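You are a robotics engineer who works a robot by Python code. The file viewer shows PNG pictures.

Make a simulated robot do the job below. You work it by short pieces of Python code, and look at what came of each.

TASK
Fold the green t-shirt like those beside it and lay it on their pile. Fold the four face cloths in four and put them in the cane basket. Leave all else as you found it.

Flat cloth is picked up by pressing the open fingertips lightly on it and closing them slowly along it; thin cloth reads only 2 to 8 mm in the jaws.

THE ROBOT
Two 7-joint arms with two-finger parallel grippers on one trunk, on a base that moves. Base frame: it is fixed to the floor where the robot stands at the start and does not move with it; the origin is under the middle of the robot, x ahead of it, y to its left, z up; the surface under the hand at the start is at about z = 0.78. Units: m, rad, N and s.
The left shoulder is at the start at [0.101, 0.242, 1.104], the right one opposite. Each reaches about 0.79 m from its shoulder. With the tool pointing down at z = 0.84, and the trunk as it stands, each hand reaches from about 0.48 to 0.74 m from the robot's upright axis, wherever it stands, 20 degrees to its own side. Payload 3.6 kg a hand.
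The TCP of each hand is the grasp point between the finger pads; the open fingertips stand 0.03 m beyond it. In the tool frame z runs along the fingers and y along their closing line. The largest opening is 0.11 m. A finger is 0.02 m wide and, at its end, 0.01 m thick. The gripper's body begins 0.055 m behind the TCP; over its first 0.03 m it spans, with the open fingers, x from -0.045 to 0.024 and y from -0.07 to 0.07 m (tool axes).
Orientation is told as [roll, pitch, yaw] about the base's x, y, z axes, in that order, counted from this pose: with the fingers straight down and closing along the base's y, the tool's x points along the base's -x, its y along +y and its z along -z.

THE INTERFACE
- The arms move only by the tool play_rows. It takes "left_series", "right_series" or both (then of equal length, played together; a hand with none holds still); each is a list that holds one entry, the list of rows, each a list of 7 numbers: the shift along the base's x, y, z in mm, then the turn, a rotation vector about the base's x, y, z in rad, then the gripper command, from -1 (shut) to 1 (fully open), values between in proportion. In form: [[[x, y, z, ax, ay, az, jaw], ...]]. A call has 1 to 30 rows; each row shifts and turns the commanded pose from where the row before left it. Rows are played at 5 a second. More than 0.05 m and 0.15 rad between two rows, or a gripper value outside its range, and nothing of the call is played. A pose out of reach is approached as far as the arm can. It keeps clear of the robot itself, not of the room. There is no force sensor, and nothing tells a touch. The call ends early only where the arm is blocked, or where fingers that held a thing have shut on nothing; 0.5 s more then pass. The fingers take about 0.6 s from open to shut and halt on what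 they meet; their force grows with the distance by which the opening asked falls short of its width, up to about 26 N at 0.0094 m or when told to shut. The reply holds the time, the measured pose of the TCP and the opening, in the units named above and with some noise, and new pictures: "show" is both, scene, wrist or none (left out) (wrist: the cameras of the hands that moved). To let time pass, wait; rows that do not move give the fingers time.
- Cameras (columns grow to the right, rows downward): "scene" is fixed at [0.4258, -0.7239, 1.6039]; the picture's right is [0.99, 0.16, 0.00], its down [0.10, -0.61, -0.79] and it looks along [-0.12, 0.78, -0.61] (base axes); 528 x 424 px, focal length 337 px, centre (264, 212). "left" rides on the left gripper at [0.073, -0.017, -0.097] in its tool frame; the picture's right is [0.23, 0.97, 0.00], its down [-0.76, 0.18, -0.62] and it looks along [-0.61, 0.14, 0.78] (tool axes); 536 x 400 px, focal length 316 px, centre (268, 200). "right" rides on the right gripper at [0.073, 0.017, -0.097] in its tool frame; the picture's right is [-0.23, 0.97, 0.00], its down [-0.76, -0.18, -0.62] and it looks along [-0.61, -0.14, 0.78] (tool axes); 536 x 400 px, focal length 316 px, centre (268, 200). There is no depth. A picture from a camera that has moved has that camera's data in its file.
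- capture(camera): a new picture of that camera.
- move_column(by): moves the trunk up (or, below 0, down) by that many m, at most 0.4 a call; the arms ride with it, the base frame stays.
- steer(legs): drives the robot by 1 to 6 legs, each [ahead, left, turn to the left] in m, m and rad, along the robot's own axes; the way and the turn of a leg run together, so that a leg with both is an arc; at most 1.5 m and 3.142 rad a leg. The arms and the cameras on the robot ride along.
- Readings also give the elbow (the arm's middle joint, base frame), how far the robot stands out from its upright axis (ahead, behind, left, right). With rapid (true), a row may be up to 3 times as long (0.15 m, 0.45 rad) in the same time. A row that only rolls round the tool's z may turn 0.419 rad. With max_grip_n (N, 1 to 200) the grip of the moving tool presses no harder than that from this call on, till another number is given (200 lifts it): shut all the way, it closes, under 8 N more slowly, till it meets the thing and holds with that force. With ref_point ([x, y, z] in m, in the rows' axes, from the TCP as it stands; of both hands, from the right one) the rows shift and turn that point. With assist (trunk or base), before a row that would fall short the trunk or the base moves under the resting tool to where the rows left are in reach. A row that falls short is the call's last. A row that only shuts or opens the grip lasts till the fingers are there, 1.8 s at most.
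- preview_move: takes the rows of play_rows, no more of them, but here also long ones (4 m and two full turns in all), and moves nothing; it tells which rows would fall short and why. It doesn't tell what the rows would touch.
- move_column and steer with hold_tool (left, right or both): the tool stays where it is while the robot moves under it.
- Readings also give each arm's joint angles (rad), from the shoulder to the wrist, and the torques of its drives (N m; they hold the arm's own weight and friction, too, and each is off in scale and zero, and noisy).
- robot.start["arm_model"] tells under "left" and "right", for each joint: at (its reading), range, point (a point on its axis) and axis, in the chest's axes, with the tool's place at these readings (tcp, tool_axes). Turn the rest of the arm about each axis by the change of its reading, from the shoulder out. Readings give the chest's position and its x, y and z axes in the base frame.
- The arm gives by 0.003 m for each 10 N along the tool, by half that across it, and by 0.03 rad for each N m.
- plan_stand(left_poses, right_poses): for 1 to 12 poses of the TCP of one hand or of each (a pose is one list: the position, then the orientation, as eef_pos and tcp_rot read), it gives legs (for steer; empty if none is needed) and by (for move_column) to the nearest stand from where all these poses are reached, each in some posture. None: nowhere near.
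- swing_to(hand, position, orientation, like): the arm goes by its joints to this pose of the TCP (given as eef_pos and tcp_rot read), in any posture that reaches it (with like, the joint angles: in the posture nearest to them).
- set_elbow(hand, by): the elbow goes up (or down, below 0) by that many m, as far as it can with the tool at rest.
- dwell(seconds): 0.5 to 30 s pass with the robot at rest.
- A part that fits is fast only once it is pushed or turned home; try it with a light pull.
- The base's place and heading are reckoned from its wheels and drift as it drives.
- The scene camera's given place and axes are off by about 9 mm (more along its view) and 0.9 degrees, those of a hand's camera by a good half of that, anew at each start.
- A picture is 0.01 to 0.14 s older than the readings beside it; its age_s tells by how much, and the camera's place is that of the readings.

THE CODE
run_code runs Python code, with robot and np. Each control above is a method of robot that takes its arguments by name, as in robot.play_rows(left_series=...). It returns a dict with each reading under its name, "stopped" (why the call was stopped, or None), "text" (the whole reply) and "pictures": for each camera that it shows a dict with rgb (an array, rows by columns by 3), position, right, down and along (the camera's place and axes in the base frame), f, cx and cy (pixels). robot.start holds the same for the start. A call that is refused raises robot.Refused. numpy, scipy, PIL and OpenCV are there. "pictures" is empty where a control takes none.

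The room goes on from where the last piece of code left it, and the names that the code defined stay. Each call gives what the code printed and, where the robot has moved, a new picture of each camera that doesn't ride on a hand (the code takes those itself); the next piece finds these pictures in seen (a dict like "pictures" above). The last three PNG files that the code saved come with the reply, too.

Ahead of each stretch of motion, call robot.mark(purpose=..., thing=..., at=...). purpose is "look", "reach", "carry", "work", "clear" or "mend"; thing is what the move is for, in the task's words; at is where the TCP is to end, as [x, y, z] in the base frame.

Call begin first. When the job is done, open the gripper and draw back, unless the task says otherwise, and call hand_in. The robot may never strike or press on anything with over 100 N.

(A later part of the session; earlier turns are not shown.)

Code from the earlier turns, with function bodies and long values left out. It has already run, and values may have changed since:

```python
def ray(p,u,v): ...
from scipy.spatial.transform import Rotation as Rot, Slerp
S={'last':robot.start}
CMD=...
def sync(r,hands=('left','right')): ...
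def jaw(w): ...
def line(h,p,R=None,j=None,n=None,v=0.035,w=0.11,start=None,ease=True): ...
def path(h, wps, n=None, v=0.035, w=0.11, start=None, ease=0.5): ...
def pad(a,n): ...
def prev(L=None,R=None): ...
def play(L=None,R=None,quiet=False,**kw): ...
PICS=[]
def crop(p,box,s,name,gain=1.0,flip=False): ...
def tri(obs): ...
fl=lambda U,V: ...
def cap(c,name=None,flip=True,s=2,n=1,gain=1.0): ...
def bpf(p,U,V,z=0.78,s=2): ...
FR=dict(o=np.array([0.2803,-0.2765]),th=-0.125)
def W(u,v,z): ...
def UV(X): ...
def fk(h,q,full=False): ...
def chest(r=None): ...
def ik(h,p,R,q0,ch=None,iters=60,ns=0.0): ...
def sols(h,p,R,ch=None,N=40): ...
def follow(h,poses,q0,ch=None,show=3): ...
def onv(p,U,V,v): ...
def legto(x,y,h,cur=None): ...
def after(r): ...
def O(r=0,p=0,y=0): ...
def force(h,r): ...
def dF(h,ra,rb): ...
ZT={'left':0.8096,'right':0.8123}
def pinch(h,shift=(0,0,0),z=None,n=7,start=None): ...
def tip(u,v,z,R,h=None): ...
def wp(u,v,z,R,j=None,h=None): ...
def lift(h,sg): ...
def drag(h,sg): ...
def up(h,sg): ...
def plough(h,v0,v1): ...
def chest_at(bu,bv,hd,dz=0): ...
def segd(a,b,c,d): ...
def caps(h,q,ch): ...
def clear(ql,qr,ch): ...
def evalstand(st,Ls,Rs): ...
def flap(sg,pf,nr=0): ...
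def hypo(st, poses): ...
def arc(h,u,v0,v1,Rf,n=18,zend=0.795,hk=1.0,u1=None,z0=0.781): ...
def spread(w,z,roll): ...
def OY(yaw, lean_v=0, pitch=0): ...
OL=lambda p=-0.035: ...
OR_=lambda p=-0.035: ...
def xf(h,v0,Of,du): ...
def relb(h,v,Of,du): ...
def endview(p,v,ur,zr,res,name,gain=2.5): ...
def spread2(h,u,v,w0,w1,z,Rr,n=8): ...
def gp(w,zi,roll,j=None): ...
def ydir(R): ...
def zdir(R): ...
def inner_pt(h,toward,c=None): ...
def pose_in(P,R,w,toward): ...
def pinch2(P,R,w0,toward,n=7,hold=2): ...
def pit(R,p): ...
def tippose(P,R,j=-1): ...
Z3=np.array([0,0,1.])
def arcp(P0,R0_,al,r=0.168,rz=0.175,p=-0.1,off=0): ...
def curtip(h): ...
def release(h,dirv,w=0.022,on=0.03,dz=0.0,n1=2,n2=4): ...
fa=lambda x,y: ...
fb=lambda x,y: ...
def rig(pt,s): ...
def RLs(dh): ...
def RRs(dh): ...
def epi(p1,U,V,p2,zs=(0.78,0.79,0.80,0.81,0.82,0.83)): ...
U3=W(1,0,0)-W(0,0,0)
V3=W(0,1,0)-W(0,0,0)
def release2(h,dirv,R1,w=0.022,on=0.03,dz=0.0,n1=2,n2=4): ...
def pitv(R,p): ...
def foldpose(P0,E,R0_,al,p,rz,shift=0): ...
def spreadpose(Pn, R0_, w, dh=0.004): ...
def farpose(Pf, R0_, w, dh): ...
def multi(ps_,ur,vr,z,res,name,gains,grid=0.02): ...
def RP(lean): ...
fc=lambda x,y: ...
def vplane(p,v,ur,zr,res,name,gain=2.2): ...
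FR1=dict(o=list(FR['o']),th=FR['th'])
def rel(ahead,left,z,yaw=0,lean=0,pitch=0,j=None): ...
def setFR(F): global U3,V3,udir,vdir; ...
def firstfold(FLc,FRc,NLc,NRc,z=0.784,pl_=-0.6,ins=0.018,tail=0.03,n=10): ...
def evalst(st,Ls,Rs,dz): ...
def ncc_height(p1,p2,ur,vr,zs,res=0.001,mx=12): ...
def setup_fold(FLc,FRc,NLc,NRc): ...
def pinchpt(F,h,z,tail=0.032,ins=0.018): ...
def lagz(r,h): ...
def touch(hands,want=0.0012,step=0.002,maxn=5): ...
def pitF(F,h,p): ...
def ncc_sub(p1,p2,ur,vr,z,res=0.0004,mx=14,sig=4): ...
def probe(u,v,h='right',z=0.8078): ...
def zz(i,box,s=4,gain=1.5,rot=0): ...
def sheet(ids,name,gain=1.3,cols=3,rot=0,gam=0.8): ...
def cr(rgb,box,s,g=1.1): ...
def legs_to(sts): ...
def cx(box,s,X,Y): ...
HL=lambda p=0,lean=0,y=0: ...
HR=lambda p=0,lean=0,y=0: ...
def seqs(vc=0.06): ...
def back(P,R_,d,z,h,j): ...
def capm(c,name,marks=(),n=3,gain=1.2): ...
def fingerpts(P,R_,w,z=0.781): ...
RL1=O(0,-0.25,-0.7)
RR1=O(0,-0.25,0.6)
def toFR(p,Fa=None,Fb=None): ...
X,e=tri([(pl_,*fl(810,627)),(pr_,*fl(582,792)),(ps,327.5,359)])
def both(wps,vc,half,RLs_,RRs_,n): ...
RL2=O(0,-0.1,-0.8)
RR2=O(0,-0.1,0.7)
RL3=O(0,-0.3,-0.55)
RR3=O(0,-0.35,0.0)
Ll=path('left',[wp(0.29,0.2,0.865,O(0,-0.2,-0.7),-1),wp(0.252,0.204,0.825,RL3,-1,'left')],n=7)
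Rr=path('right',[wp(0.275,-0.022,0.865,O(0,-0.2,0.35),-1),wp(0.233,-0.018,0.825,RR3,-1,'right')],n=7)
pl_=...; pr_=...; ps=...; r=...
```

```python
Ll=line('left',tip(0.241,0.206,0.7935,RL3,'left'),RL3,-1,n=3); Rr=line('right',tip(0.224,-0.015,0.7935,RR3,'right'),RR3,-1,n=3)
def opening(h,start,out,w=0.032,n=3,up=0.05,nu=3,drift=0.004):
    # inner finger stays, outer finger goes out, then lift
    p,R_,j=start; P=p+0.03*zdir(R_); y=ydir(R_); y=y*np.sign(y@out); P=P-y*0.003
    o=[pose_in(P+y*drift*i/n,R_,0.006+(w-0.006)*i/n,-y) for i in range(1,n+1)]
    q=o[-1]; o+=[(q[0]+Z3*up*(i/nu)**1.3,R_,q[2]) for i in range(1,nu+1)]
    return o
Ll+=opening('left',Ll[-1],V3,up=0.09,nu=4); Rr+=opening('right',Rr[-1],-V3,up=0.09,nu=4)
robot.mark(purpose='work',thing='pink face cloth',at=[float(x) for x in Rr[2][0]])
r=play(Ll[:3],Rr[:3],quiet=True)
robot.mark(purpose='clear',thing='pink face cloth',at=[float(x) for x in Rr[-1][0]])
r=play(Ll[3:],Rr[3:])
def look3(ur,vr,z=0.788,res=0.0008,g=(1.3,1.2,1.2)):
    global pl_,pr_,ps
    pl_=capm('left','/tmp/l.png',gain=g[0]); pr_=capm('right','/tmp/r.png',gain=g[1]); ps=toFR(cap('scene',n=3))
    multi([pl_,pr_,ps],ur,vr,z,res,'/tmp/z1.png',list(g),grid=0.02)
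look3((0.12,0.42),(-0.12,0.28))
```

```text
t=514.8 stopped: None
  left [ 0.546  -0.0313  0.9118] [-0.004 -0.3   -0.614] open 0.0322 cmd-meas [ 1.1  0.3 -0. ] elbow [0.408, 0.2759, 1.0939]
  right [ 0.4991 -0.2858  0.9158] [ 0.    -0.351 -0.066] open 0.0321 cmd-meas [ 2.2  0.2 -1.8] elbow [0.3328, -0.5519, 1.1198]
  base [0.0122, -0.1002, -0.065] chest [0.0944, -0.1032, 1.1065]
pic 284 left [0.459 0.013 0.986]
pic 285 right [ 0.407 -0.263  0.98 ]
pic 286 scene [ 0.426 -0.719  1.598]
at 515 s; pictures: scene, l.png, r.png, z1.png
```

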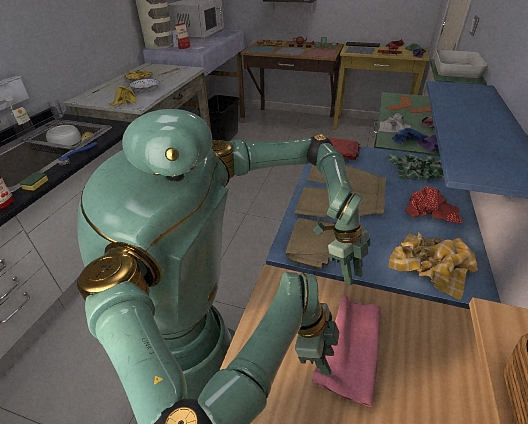

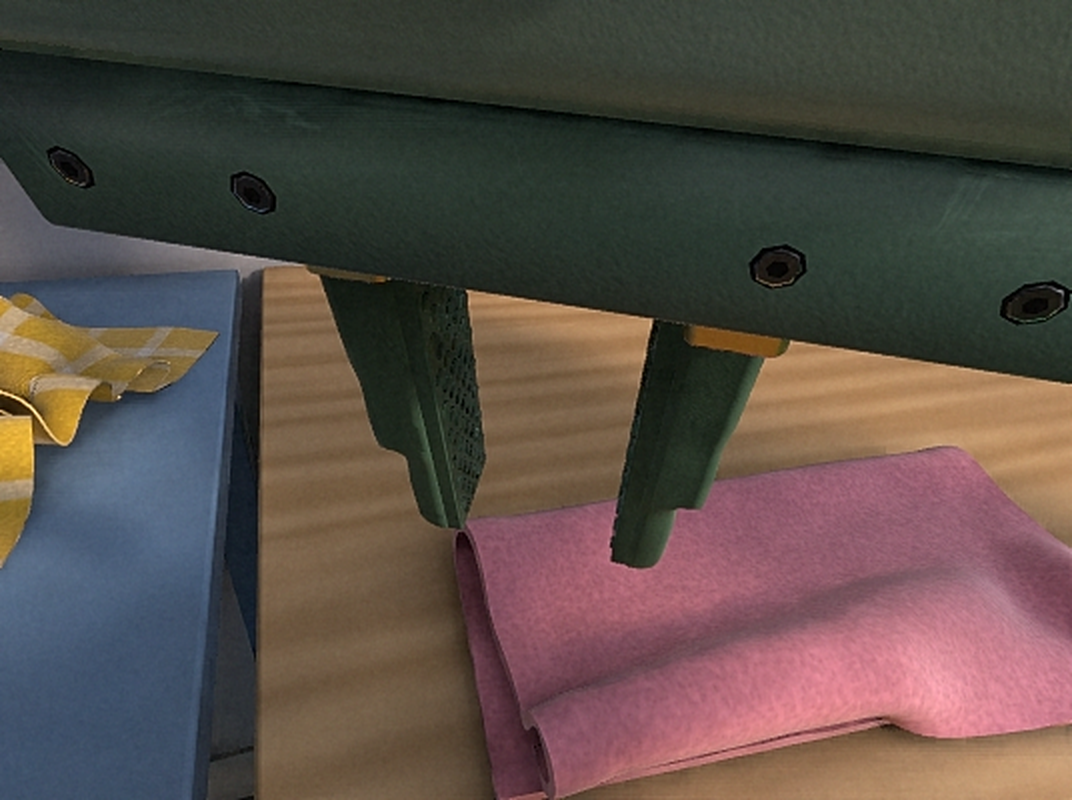

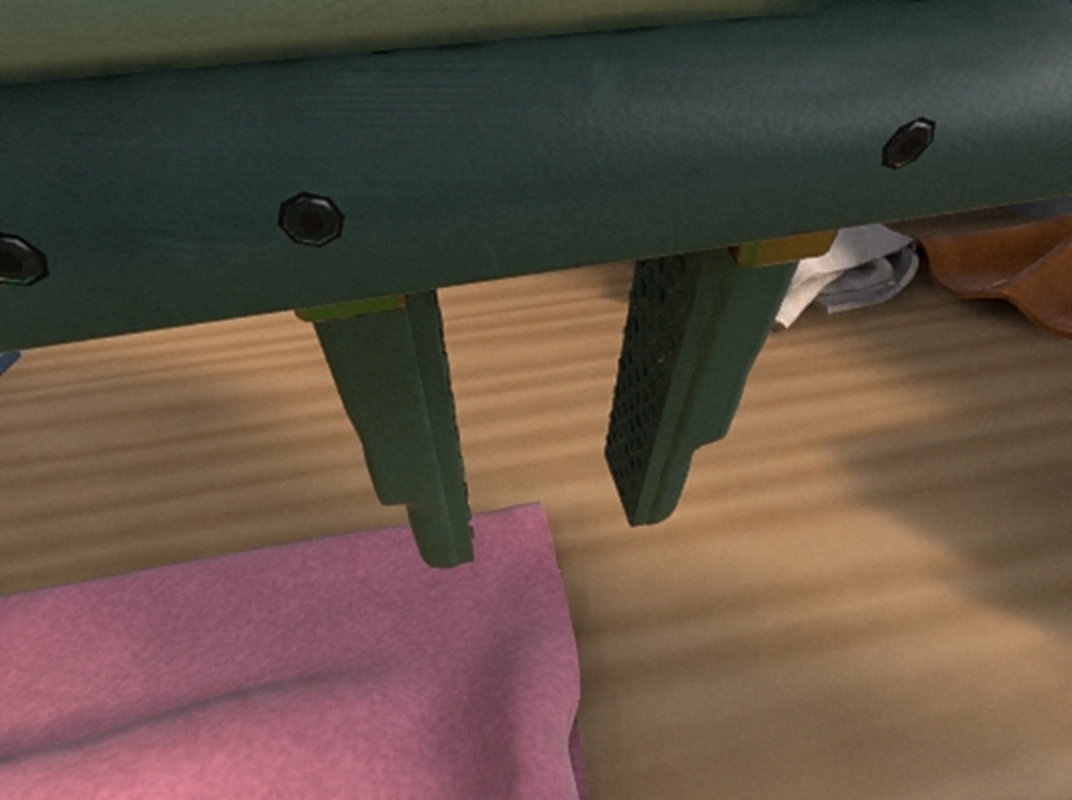

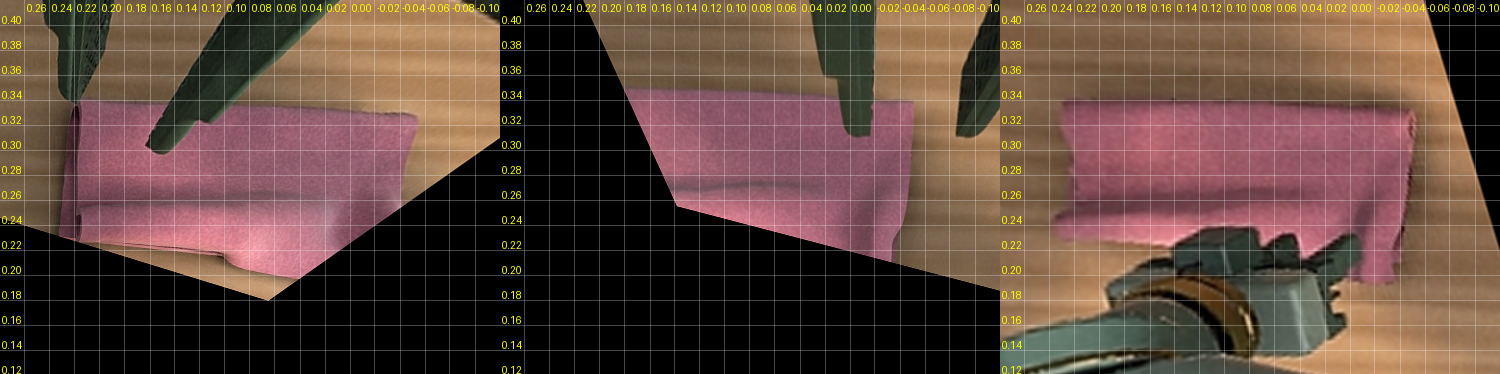

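```python
RLa=O(0,0,-np.pi/2-0.05); RRa=O(0,0,0.0)
Ll=line('left',tip(0.243,0.195,0.83,RLa,'left'),RLa,jaw(0.05),n=9); Rr=line('right',tip(0.205,-0.005,0.835,RRa,'right'),RRa,jaw(0.045),n=9)
r=prev(Ll,Rr)
if 'every row' in r['text']:
    robot.mark(purpose='mend',thing='pink face cloth',at=[float(x) for x in Rr[-1][0]])
    r=play(Ll,Rr)
    look3((0.12,0.42),(-0.12,0.28))
```

```text
every row is in reach
Traceback (most recent call last):
  File "code197", line 6, in <module>
    r=play(Ll,Rr)
  File "code3", line 71, in play
    assert np.linalg.norm(rows[:,:3],axis=1).max()<50*lim and np.linalg.norm(rows[:,3:6],axis=1).max()<0.15*lim,(h,np.linalg.norm(rows[:,:3],axis=1).max(),np.linalg.norm(rows[:,3:6],axis=1).max())
           ^^^^^^^^^^^^^^^^^^^^^^^^^^^^^^^^^^^^^^^^^^^^^^^^^^^^^^^^^^^^^^^^^^^^^^^^^^^^^^^^^^^^^^^^^^^^^^^^^^^^
AssertionError: ('left', np.float64(8.345890402457838), np.float64(0.1535189267790577))
at 515 s; pictures: scene
```

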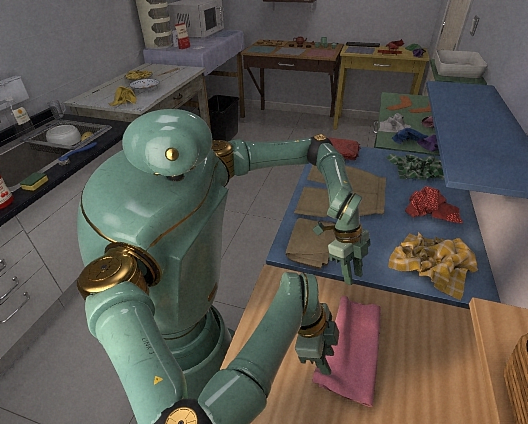

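```python
Ll=line('left',tip(0.243,0.195,0.83,RLa,'left'),RLa,jaw(0.05),n=10); Rr=line('right',tip(0.205,-0.005,0.835,RRa,'right'),RRa,jaw(0.045),n=10)
robot.mark(purpose='mend',thing='pink face cloth',at=[float(x) for x in Rr[-1][0]])
r=play(Ll,Rr)
look3((0.12,0.42),(-0.12,0.28))
```

```text
t=517.4 stopped: None
  left [ 0.5447 -0.0613  0.8597] [ 0.002  0.    -1.691] open 0.0502 cmd-meas [ 1.   0.2 -0.1] elbow [0.431, 0.2048, 1.0621]
  right [ 0.4924 -0.2583  0.8691] [ 0.002 -0.004 -0.064] open 0.0451 cmd-meas [ 2.   0.2 -1.8] elbow [0.3619, -0.5151, 1.1009]
  base [0.0123, -0.1003, -0.065] chest [0.0942, -0.1032, 1.1066]
pic 287 left [0.539 0.01  0.959]
pic 288 right [ 0.427 -0.237  0.962]
pic 289 scene [ 0.426 -0.719  1.598]
at 517 s; pictures: scene, l.png, r.png, z1.png
```

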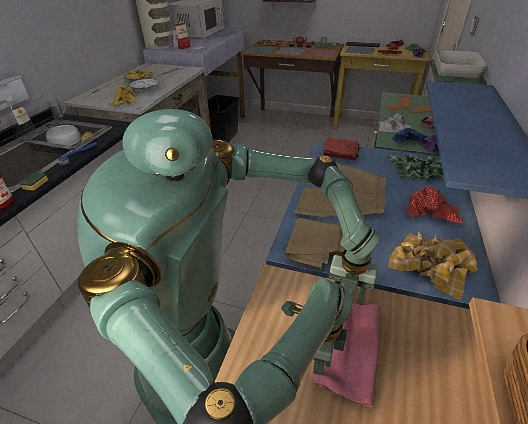

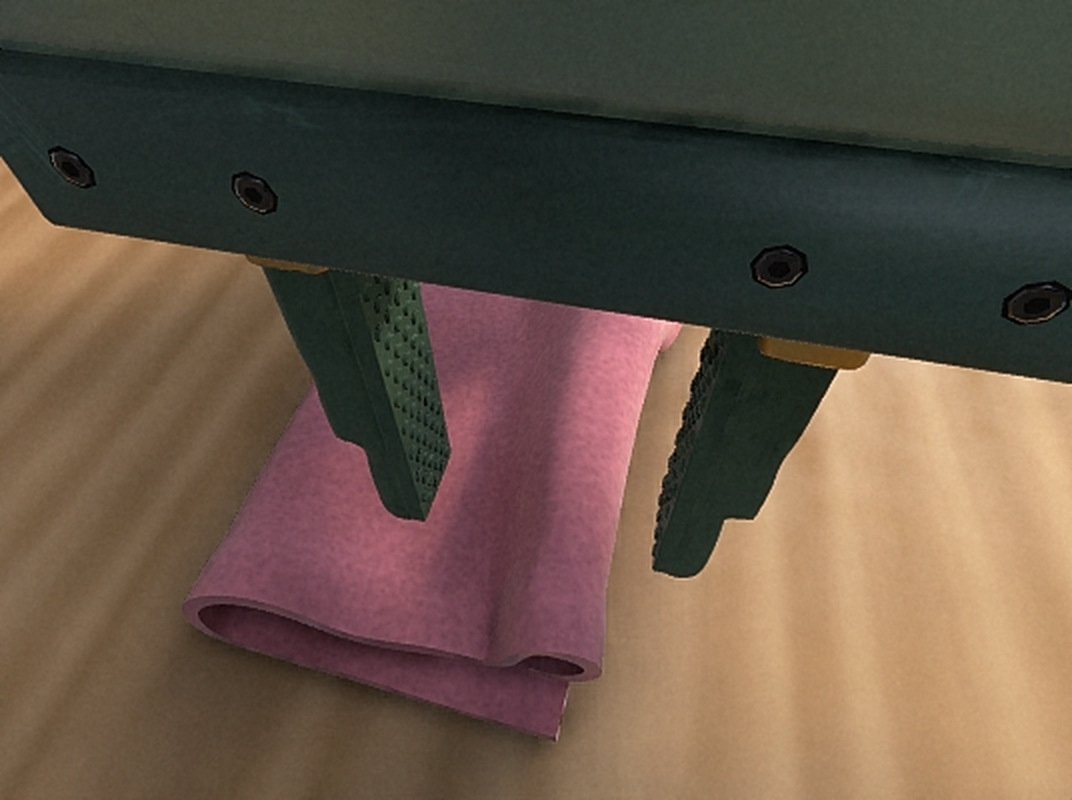

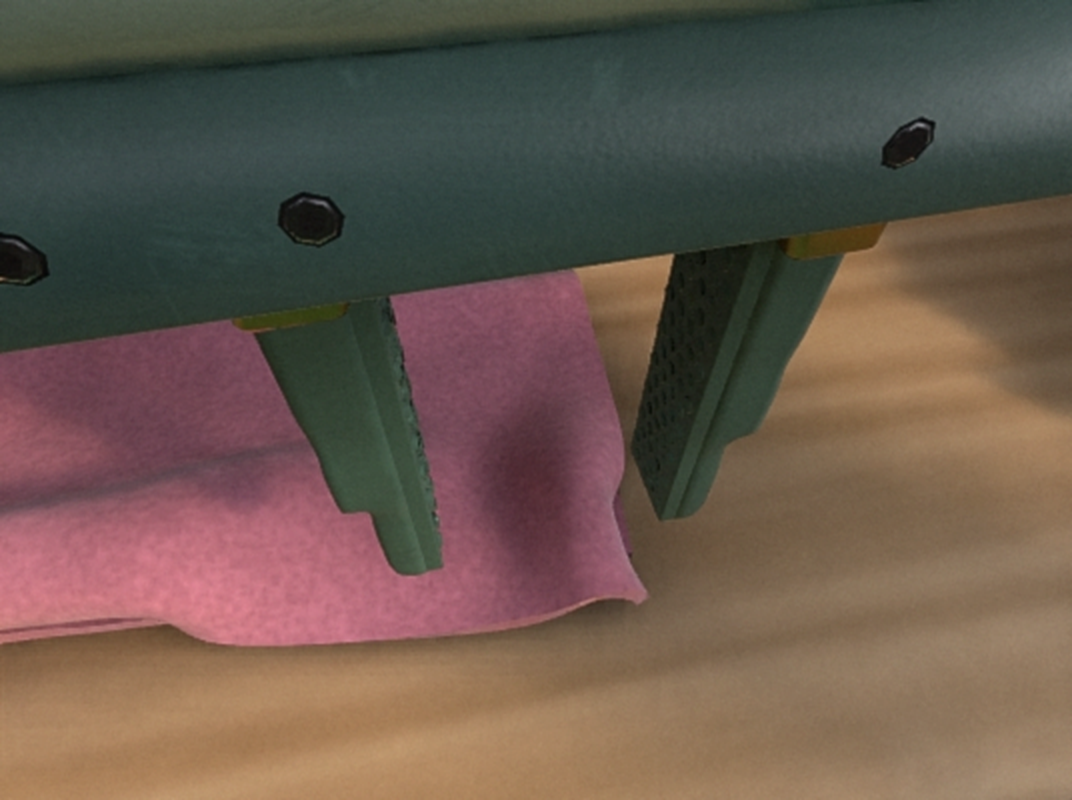

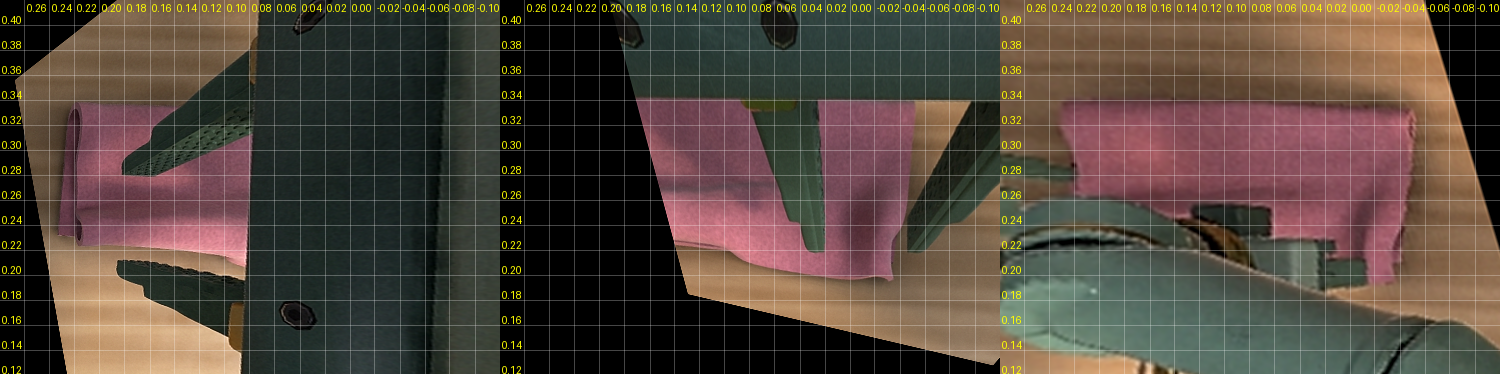

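```python
pl0=PICS[284]
for nm,a,b in [('nose',(603,668),(552,793)),('curl top',(545,653),(538,722)),('dip',(490,663),(527,727)),('loop',(184,607),(462,530))]:
    X,e=tri([(pl_,*fl(*a)),(pl0,*fl(*b))]); print(nm,UV(X).round(4),e)
print('bottom corner',UV(bpf(pl_,558,741,0.779)).round(4))
for U,V,z in [(645,601,0.783),(645,601,0.787),(632,556,0.782),(600,600,0.79),(500,630,0.783),(240,645,0.781)]: print('R',UV(bpf(pr_,U,V,z)).round(4))
crop(pl_,(225,20,460,120),5,'/tmp/z1.png',gain=1.8,flip=True)
```

```text
nose [0.2233 0.2196 0.8011] [array([-0. , -1.5]), array([-1.1,  0.8])]
curl top [0.2372 0.2207 0.812 ] [array([-0.1,  1.2]), array([ 0.8, -0.4])]
dip [0.2528 0.2164 0.7795] [array([-0. ,  0.4]), array([ 0.2, -0.1])]
loop [0.3411 0.2174 0.7826] [array([-0.1,  0.6]), array([ 0.3, -0.2])]
bottom corner [0.2316 0.232  0.779 ]
R [ 0.1971 -0.0346  0.783 ]
R [ 0.1958 -0.0336  0.787 ]
R [ 0.2117 -0.0357  0.782 ]
R [ 0.1979 -0.0207  0.79  ]
R [0.1985 0.0078 0.783 ]
R [0.2118 0.0796 0.781 ]
at 517 s; pictures: z1.png
```

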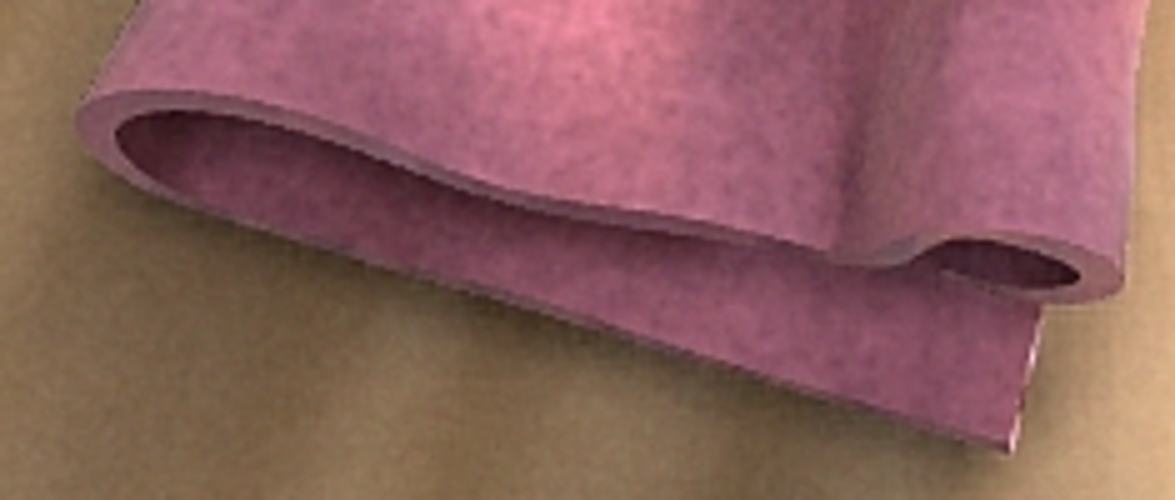

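```python
RRa=O(0,0,np.pi/2-0.07)
def zc(h): return ZT[h]-0.81
Pl=W(0.240,0.199,0.795+zc('left')); Pr=W(0.2235,-0.012,0.7855+zc('right'))
aR=pose_in(Pr,RRa,0.036,U3)
Rr=path('right',[(aR[0]+Z3*0.025,RRa,aR[2])],n=14,ease=0.3); Rr+=line('right',aR[0],RRa,aR[2],n=3,start=Rr[-1])
Ll=pad(line('left',tippose(Pl-U3*0.003,RLa)[0],RLa,jaw(0.046),n=6),17)
Ll=[(CMD['left']['p'],CMD['left']['R'],CMD['left']['j'])]*11+Ll[:6]
r=prev(Ll,Rr)
if 'every row' in r['text']:
    robot.mark(purpose='mend',thing='pink face cloth',at=[float(x) for x in Rr[-1][0]])
    r=play(Ll,Rr)
    pl_=capm('left','/tmp/l.png'); pr_=capm('right','/tmp/r.png')
```

```text
every row is in reach
t=521.2 stopped: None
  left [ 0.539  -0.0569  0.824 ] [ 0.    0.   -1.69] open 0.0472 cmd-meas [1.  0.2 0.6] elbow [0.4259, 0.209, 1.04]
  right [ 0.4926 -0.264   0.8197] [ 0.005 -0.002  1.435] open 0.0361 cmd-meas [ 2.   0.1 -1.9] elbow [0.3519, -0.5161, 1.035]
  base [0.0123, -0.1003, -0.065] chest [0.0944, -0.1032, 1.1065]
pic 290 left [0.533 0.015 0.923]
pic 291 right [ 0.467 -0.327  0.912]
at 521 s; pictures: scene, l.png, r.png
```

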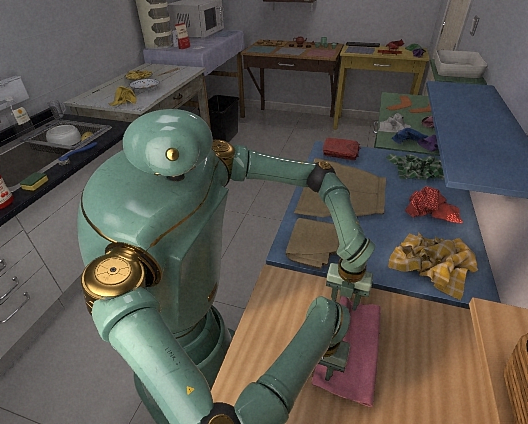

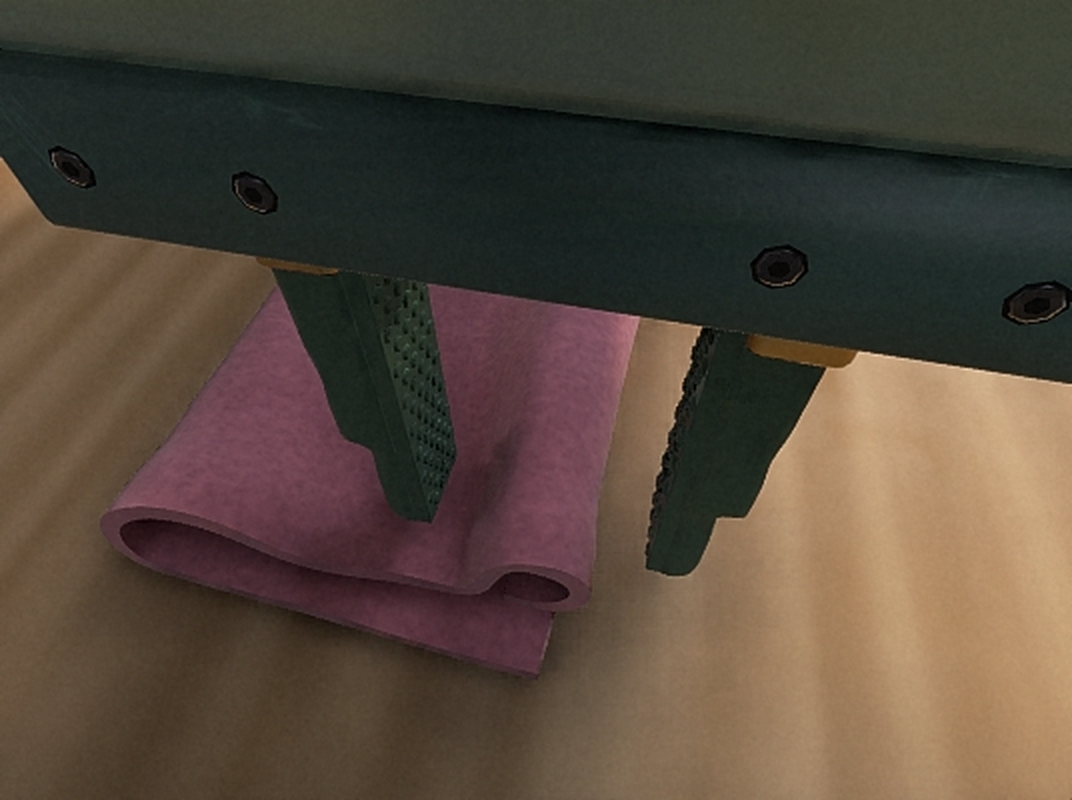

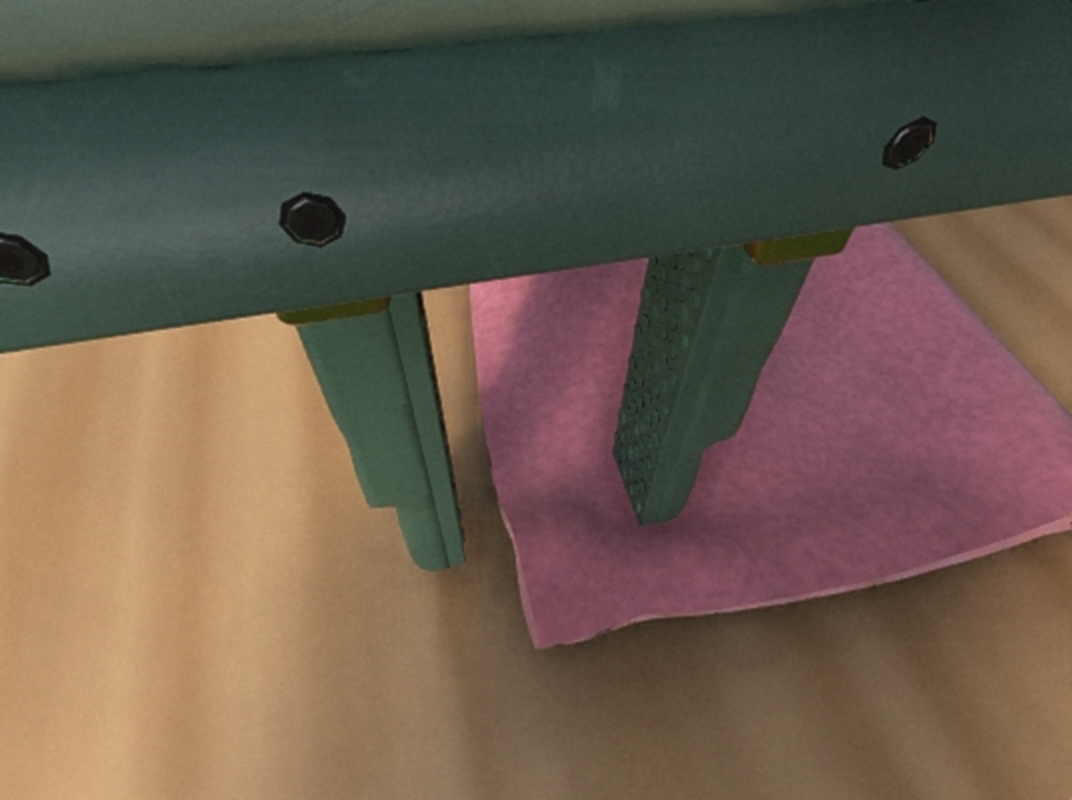

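```python
sync(S['last'])
RRb=Rot.from_rotvec(V3*-0.16)*RRa
Pr=W(0.2225,-0.012,0.786+zc('right'))
a0=pose_in(Pr,RRb,0.034,U3)
Rr=line('right',a0[0],RRb,a0[2],n=2)+pinch2(Pr,RRb,0.034,U3,n=6,hold=1)
Pl=W(0.238,0.199,0.790+zc('left'))
Ll=line('left',tippose(Pl,RLa)[0],RLa,jaw(0.044),n=2); Ll+=pinch('left',shift=U3*0.004,n=6,start=Ll[-1])[:-1]
r=play(Ll,Rr)
pl_=capm('left','/tmp/l.png'); pr_=capm('right','/tmp/r.png')
```

```text
t=523.3 stopped: None
  left [ 0.5451 -0.0565  0.8205] [ 0.     0.    -1.683] open 0.0066 cmd-meas [-0.1 -0.5 -0.9] elbow [0.4261, 0.2059, 1.0381]
  right [ 0.5067 -0.2662  0.8188] [-0.164 -0.012  1.435] open 0.0079 cmd-meas [-0.   0.3 -0.9] elbow [0.346, -0.5229, 1.0301]
  base [0.0123, -0.1003, -0.065] chest [0.0942, -0.1032, 1.1066]
pic 292 left [0.539 0.015 0.92 ]
pic 293 right [ 0.466 -0.328  0.907]
at 523 s; pictures: scene, l.png, r.png
```

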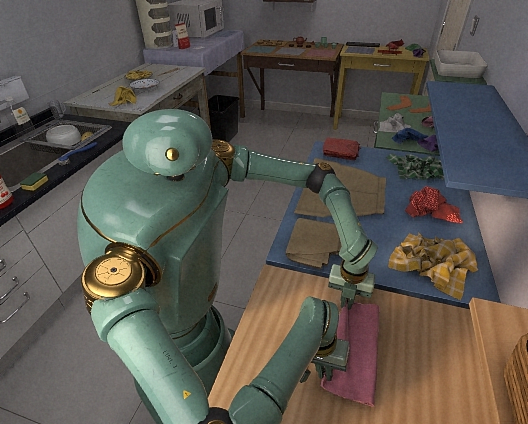

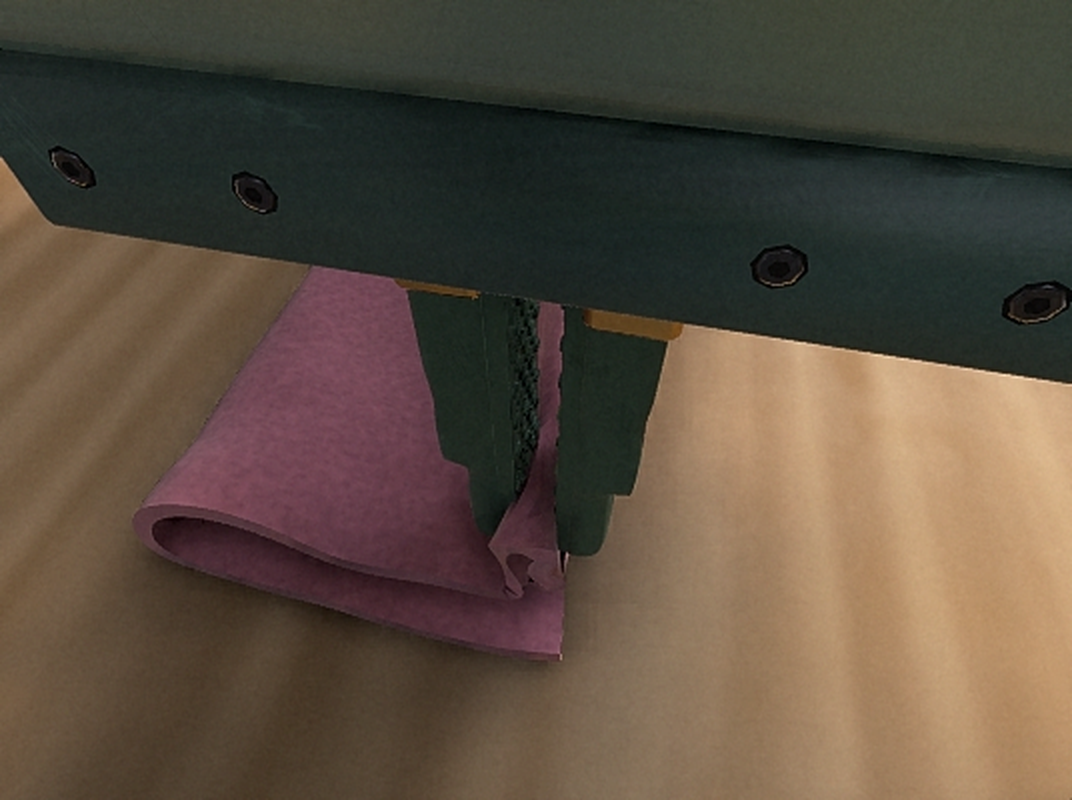

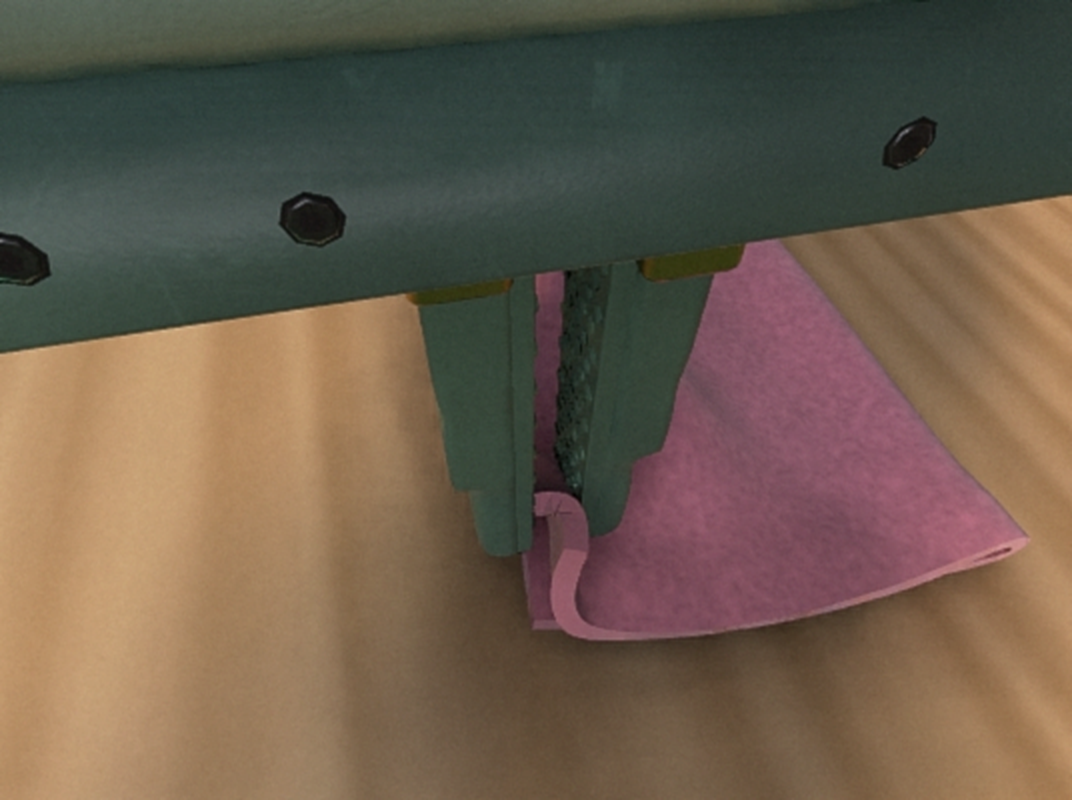

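```python
Ll=path('left',[wp(0.272,0.202,0.835,RLa,-1),wp(0.335,0.206,0.86,RLa,-1),wp(0.395,0.207,0.832,RLa,-1)],n=10,ease=0.3)
Rr=path('right',[wp(0.255,-0.014,0.845,RRb,-1),wp(0.325,-0.016,0.875,RRa,-1),wp(0.385,-0.017,0.85,RRa,-1)],n=10,ease=0.3)
RLp=Rot.from_rotvec(V3*0.25)*RLa
Ll+=path('left',[wp(0.345,0.209,0.845,RLa,-1),wp(0.30,0.21,0.828,RLp,-1)],n=6,ease=0.3,start=Ll[-1])
Rr+=path('right',[wp(0.32,-0.015,0.868,RRa,-1),wp(0.252,-0.014,0.828,RRa,-1)],n=6,ease=0.3,start=Rr[-1])
r=prev(Ll,Rr)
if 'every row' in r['text']:
    robot.mark(purpose='mend',thing='pink face cloth',at=[float(x) for x in Rr[-1][0]])
    r=play(Ll,Rr)
    look3((0.12,0.42),(-0.12,0.28),z=0.783)
```

```text
left hand would fall short: row 10 (row 10: the arm is stretched; short by 0.004 m and 0.0 rad; another posture of the arm reaches the last pose; with assist the robot looks for a place from which the rows are in reach)
at 523 s; pictures: scene
```

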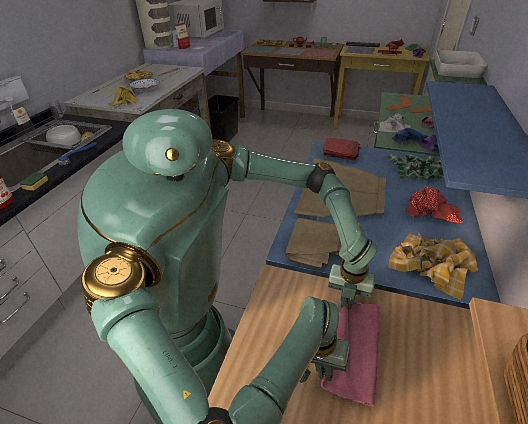

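```python
pv=lambda R_,p: Rot.from_rotvec(V3*p)*R_
Ll=path('left',[wp(0.272,0.202,0.835,RLa,-1),wp(0.335,0.206,0.86,pv(RLa,-0.1),-1),wp(0.395,0.207,0.832,pv(RLa,-0.2),-1)],n=10,ease=0.3)
Rr=path('right',[wp(0.255,-0.014,0.845,RRb,-1),wp(0.325,-0.016,0.875,RRb,-1),wp(0.385,-0.017,0.85,RRb,-1)],n=10,ease=0.3)
Ll+=path('left',[wp(0.345,0.209,0.845,RLa,-1),wp(0.30,0.21,0.828,RLp,-1)],n=6,ease=0.3,start=Ll[-1])
Rr+=path('right',[wp(0.32,-0.015,0.868,RRb,-1),wp(0.252,-0.014,0.828,RRb,-1)],n=6,ease=0.3,start=Rr[-1])
r=prev(Ll,Rr)
if 'every row' in r['text']:
    robot.mark(purpose='mend',thing='pink face cloth',at=[float(x) for x in Rr[-1][0]])
    r=play(Ll,Rr)
    look3((0.12,0.42),(-0.12,0.28),z=0.783)
```

```text
every row is in reach
t=527.0 stopped: None
  left [ 0.611  -0.0512  0.8586] [-0.244 -0.018 -1.686] open 0.0064 cmd-meas [-0.   0.8 -1.5] elbow [0.437, 0.136, 1.0561]
  right [ 0.5365 -0.2689  0.859 ] [-0.164 -0.017  1.435] open 0.0042 cmd-meas [-0.5 -1.  -1.4] elbow [0.3561, -0.5159, 1.051]
  base [0.0123, -0.1003, -0.065] chest [0.0942, -0.1031, 1.1066]
pic 294 left [0.629 0.019 0.957]
pic 295 right [ 0.496 -0.331  0.947]
pic 296 scene [ 0.426 -0.719  1.598]
at 527 s; pictures: scene, l.png, r.png, z1.png
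```

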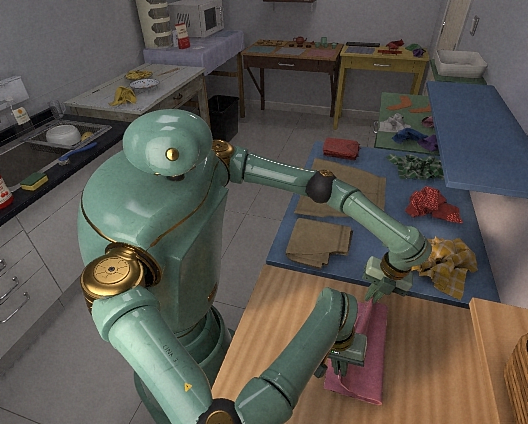

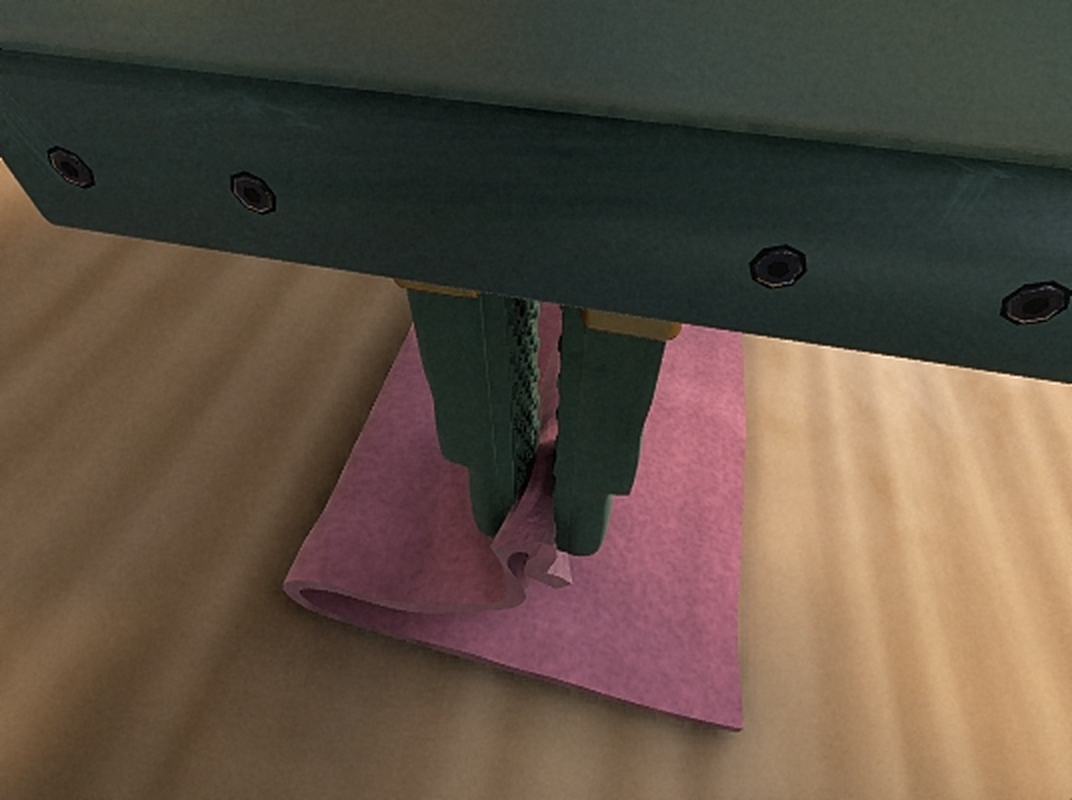

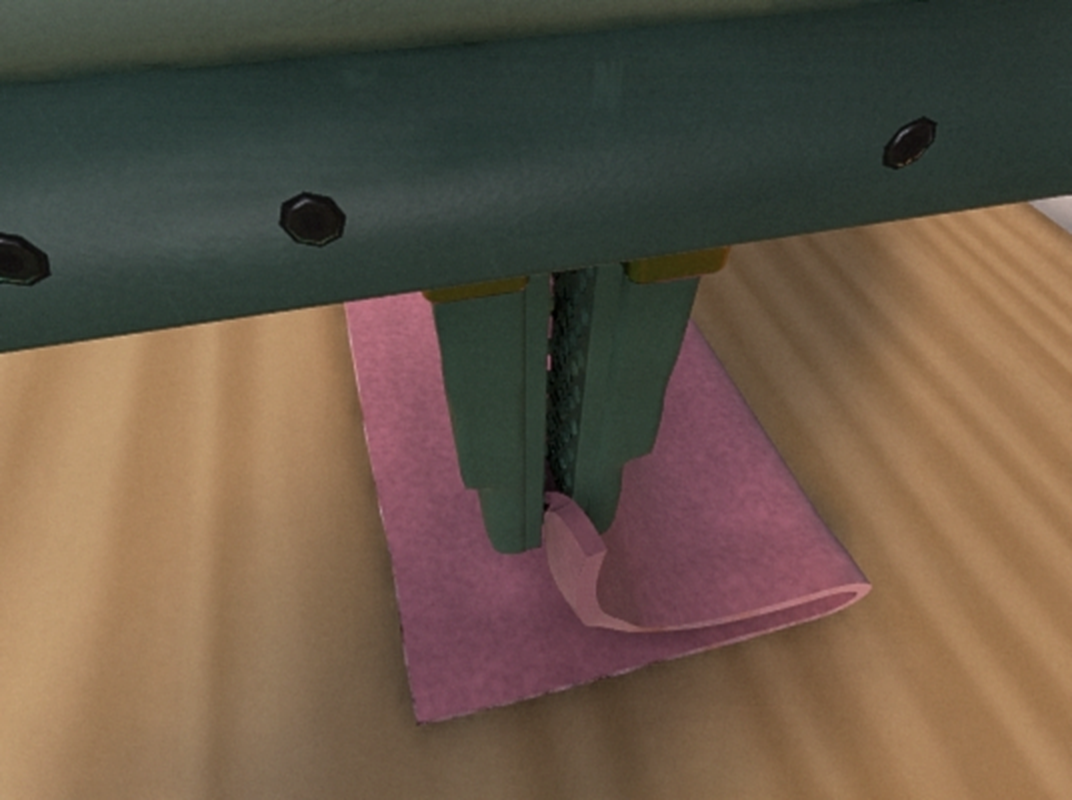

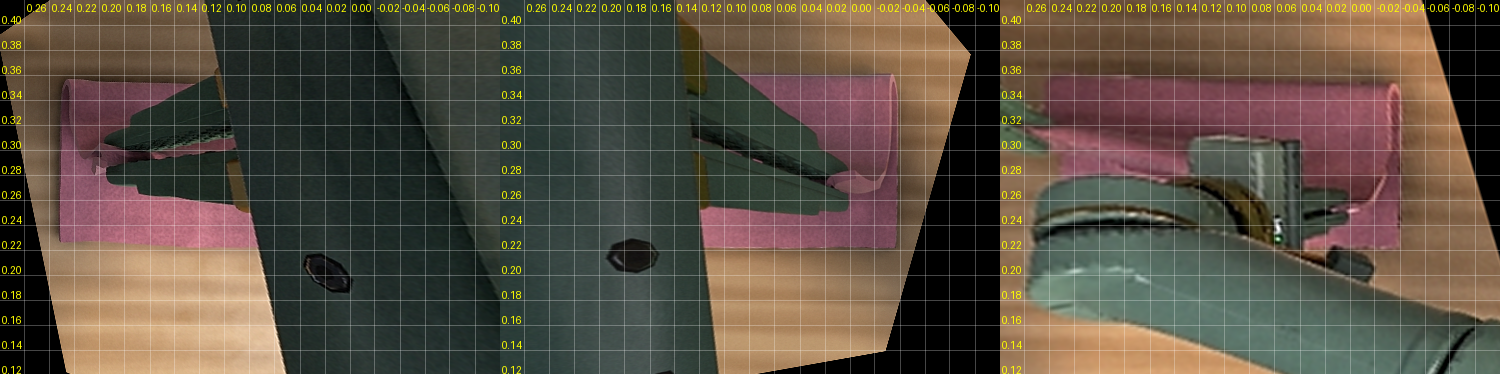

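```python
sync(S['last'])
Ll=line('left',tip(0.287,0.21,0.808,RLp,'left'),RLp,-1,n=3); Rr=line('right',tip(0.241,-0.014,0.7905,RRb,'right'),RRb,-1,n=3)
oL=opening('left',Ll[-1],-U3,w=0.06,n=3,up=0.05,nu=4,drift=-0.004); oR=opening('right',Rr[-1],-U3,w=0.035,n=3,up=0.06,nu=4,drift=0.003)
robot.mark(purpose='mend',thing='pink face cloth',at=[float(x) for x in Rr[2][0]])
r=play(Ll+oL,Rr+oR)
look3((0.12,0.42),(-0.12,0.28))
```

```text
t=529.4 stopped: None
  left [ 0.5765 -0.0455  0.891 ] [-0.251 -0.005 -1.686] open 0.06 cmd-meas [-0.6 -1.4  1.4] elbow [0.4371, 0.1721, 1.0751]
  right [ 0.5071 -0.2687  0.8783] [-0.159 -0.01   1.435] open 0.0354 cmd-meas [0.8 1.9 1.3] elbow [0.3511, -0.5272, 1.067]
  base [0.0122, -0.1002, -0.065] chest [0.0944, -0.1032, 1.1065]
pic 297 left [0.595 0.024 0.99 ]
pic 298 right [ 0.467 -0.33   0.967]
pic 299 scene [ 0.426 -0.719  1.598]
at 529 s; pictures: scene, l.png, r.png, z1.png
```

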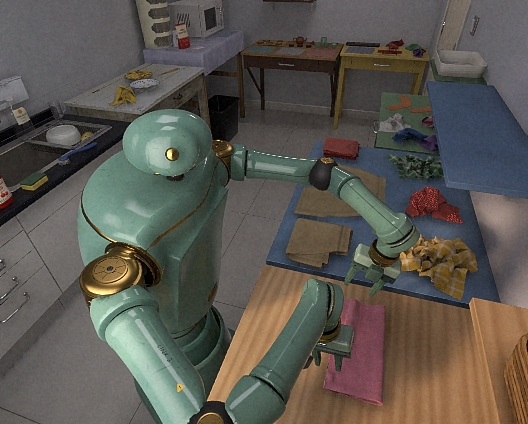

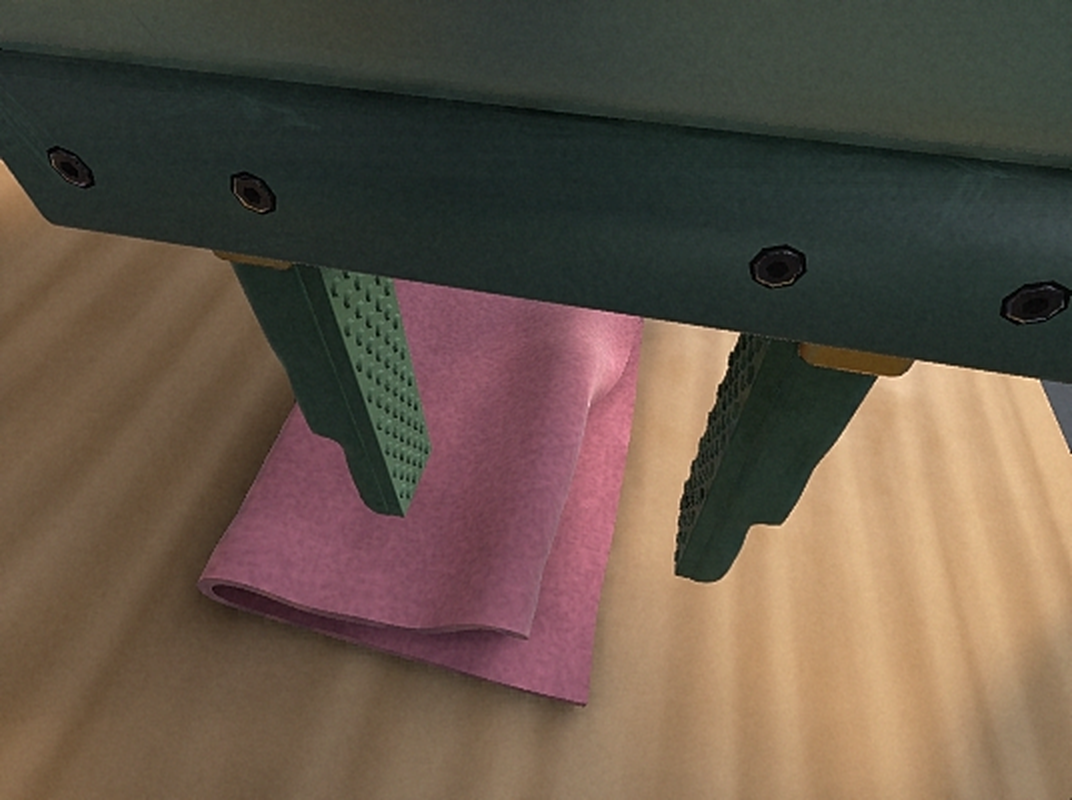

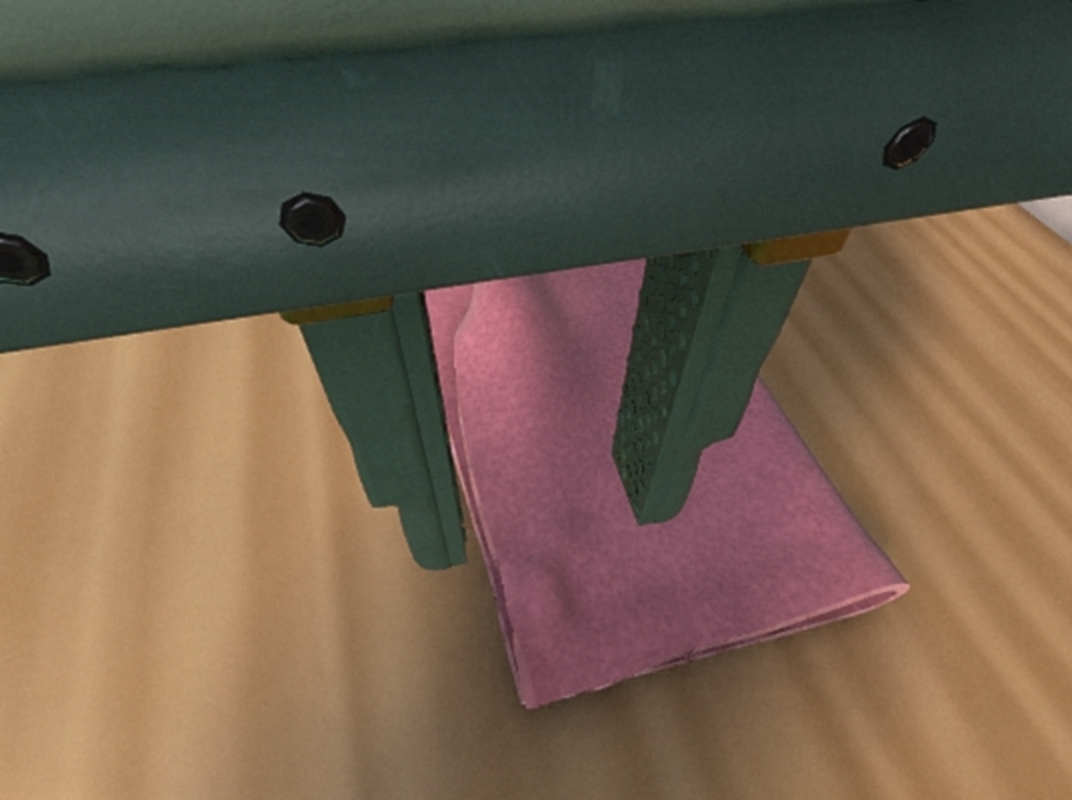

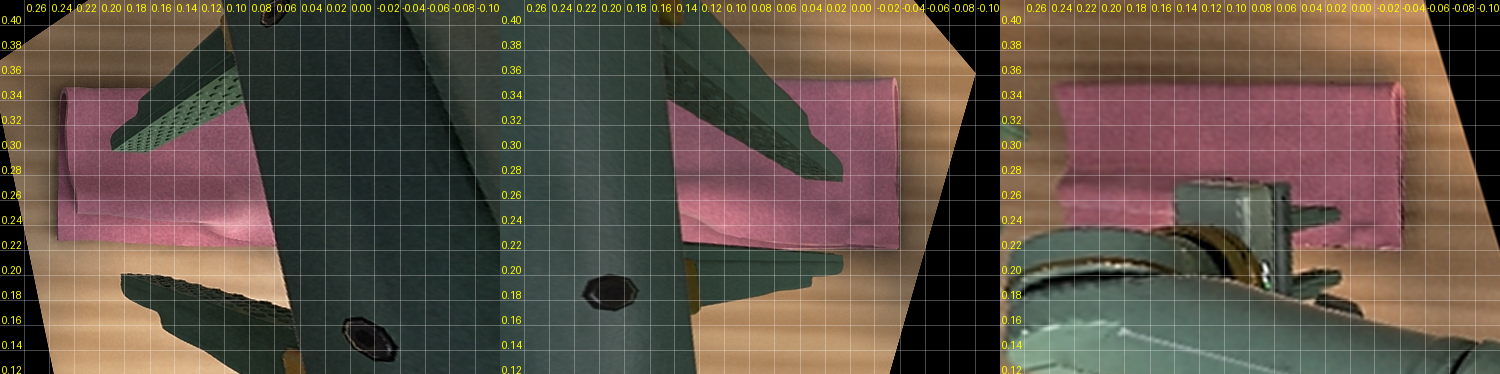

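```python
pl_=cap('left',n=10)
crop(pl_,(200,30,460,260),5,'/tmp/z1.png',gain=1.9,flip=True)
crop(pl_,(255,60,345,110),14,'/tmp/z2.png',gain=2.2,flip=True)
```

```text
pic 300 left [0.595 0.024 0.99 ]
at 529 s; pictures: z1.png, z2.png
```

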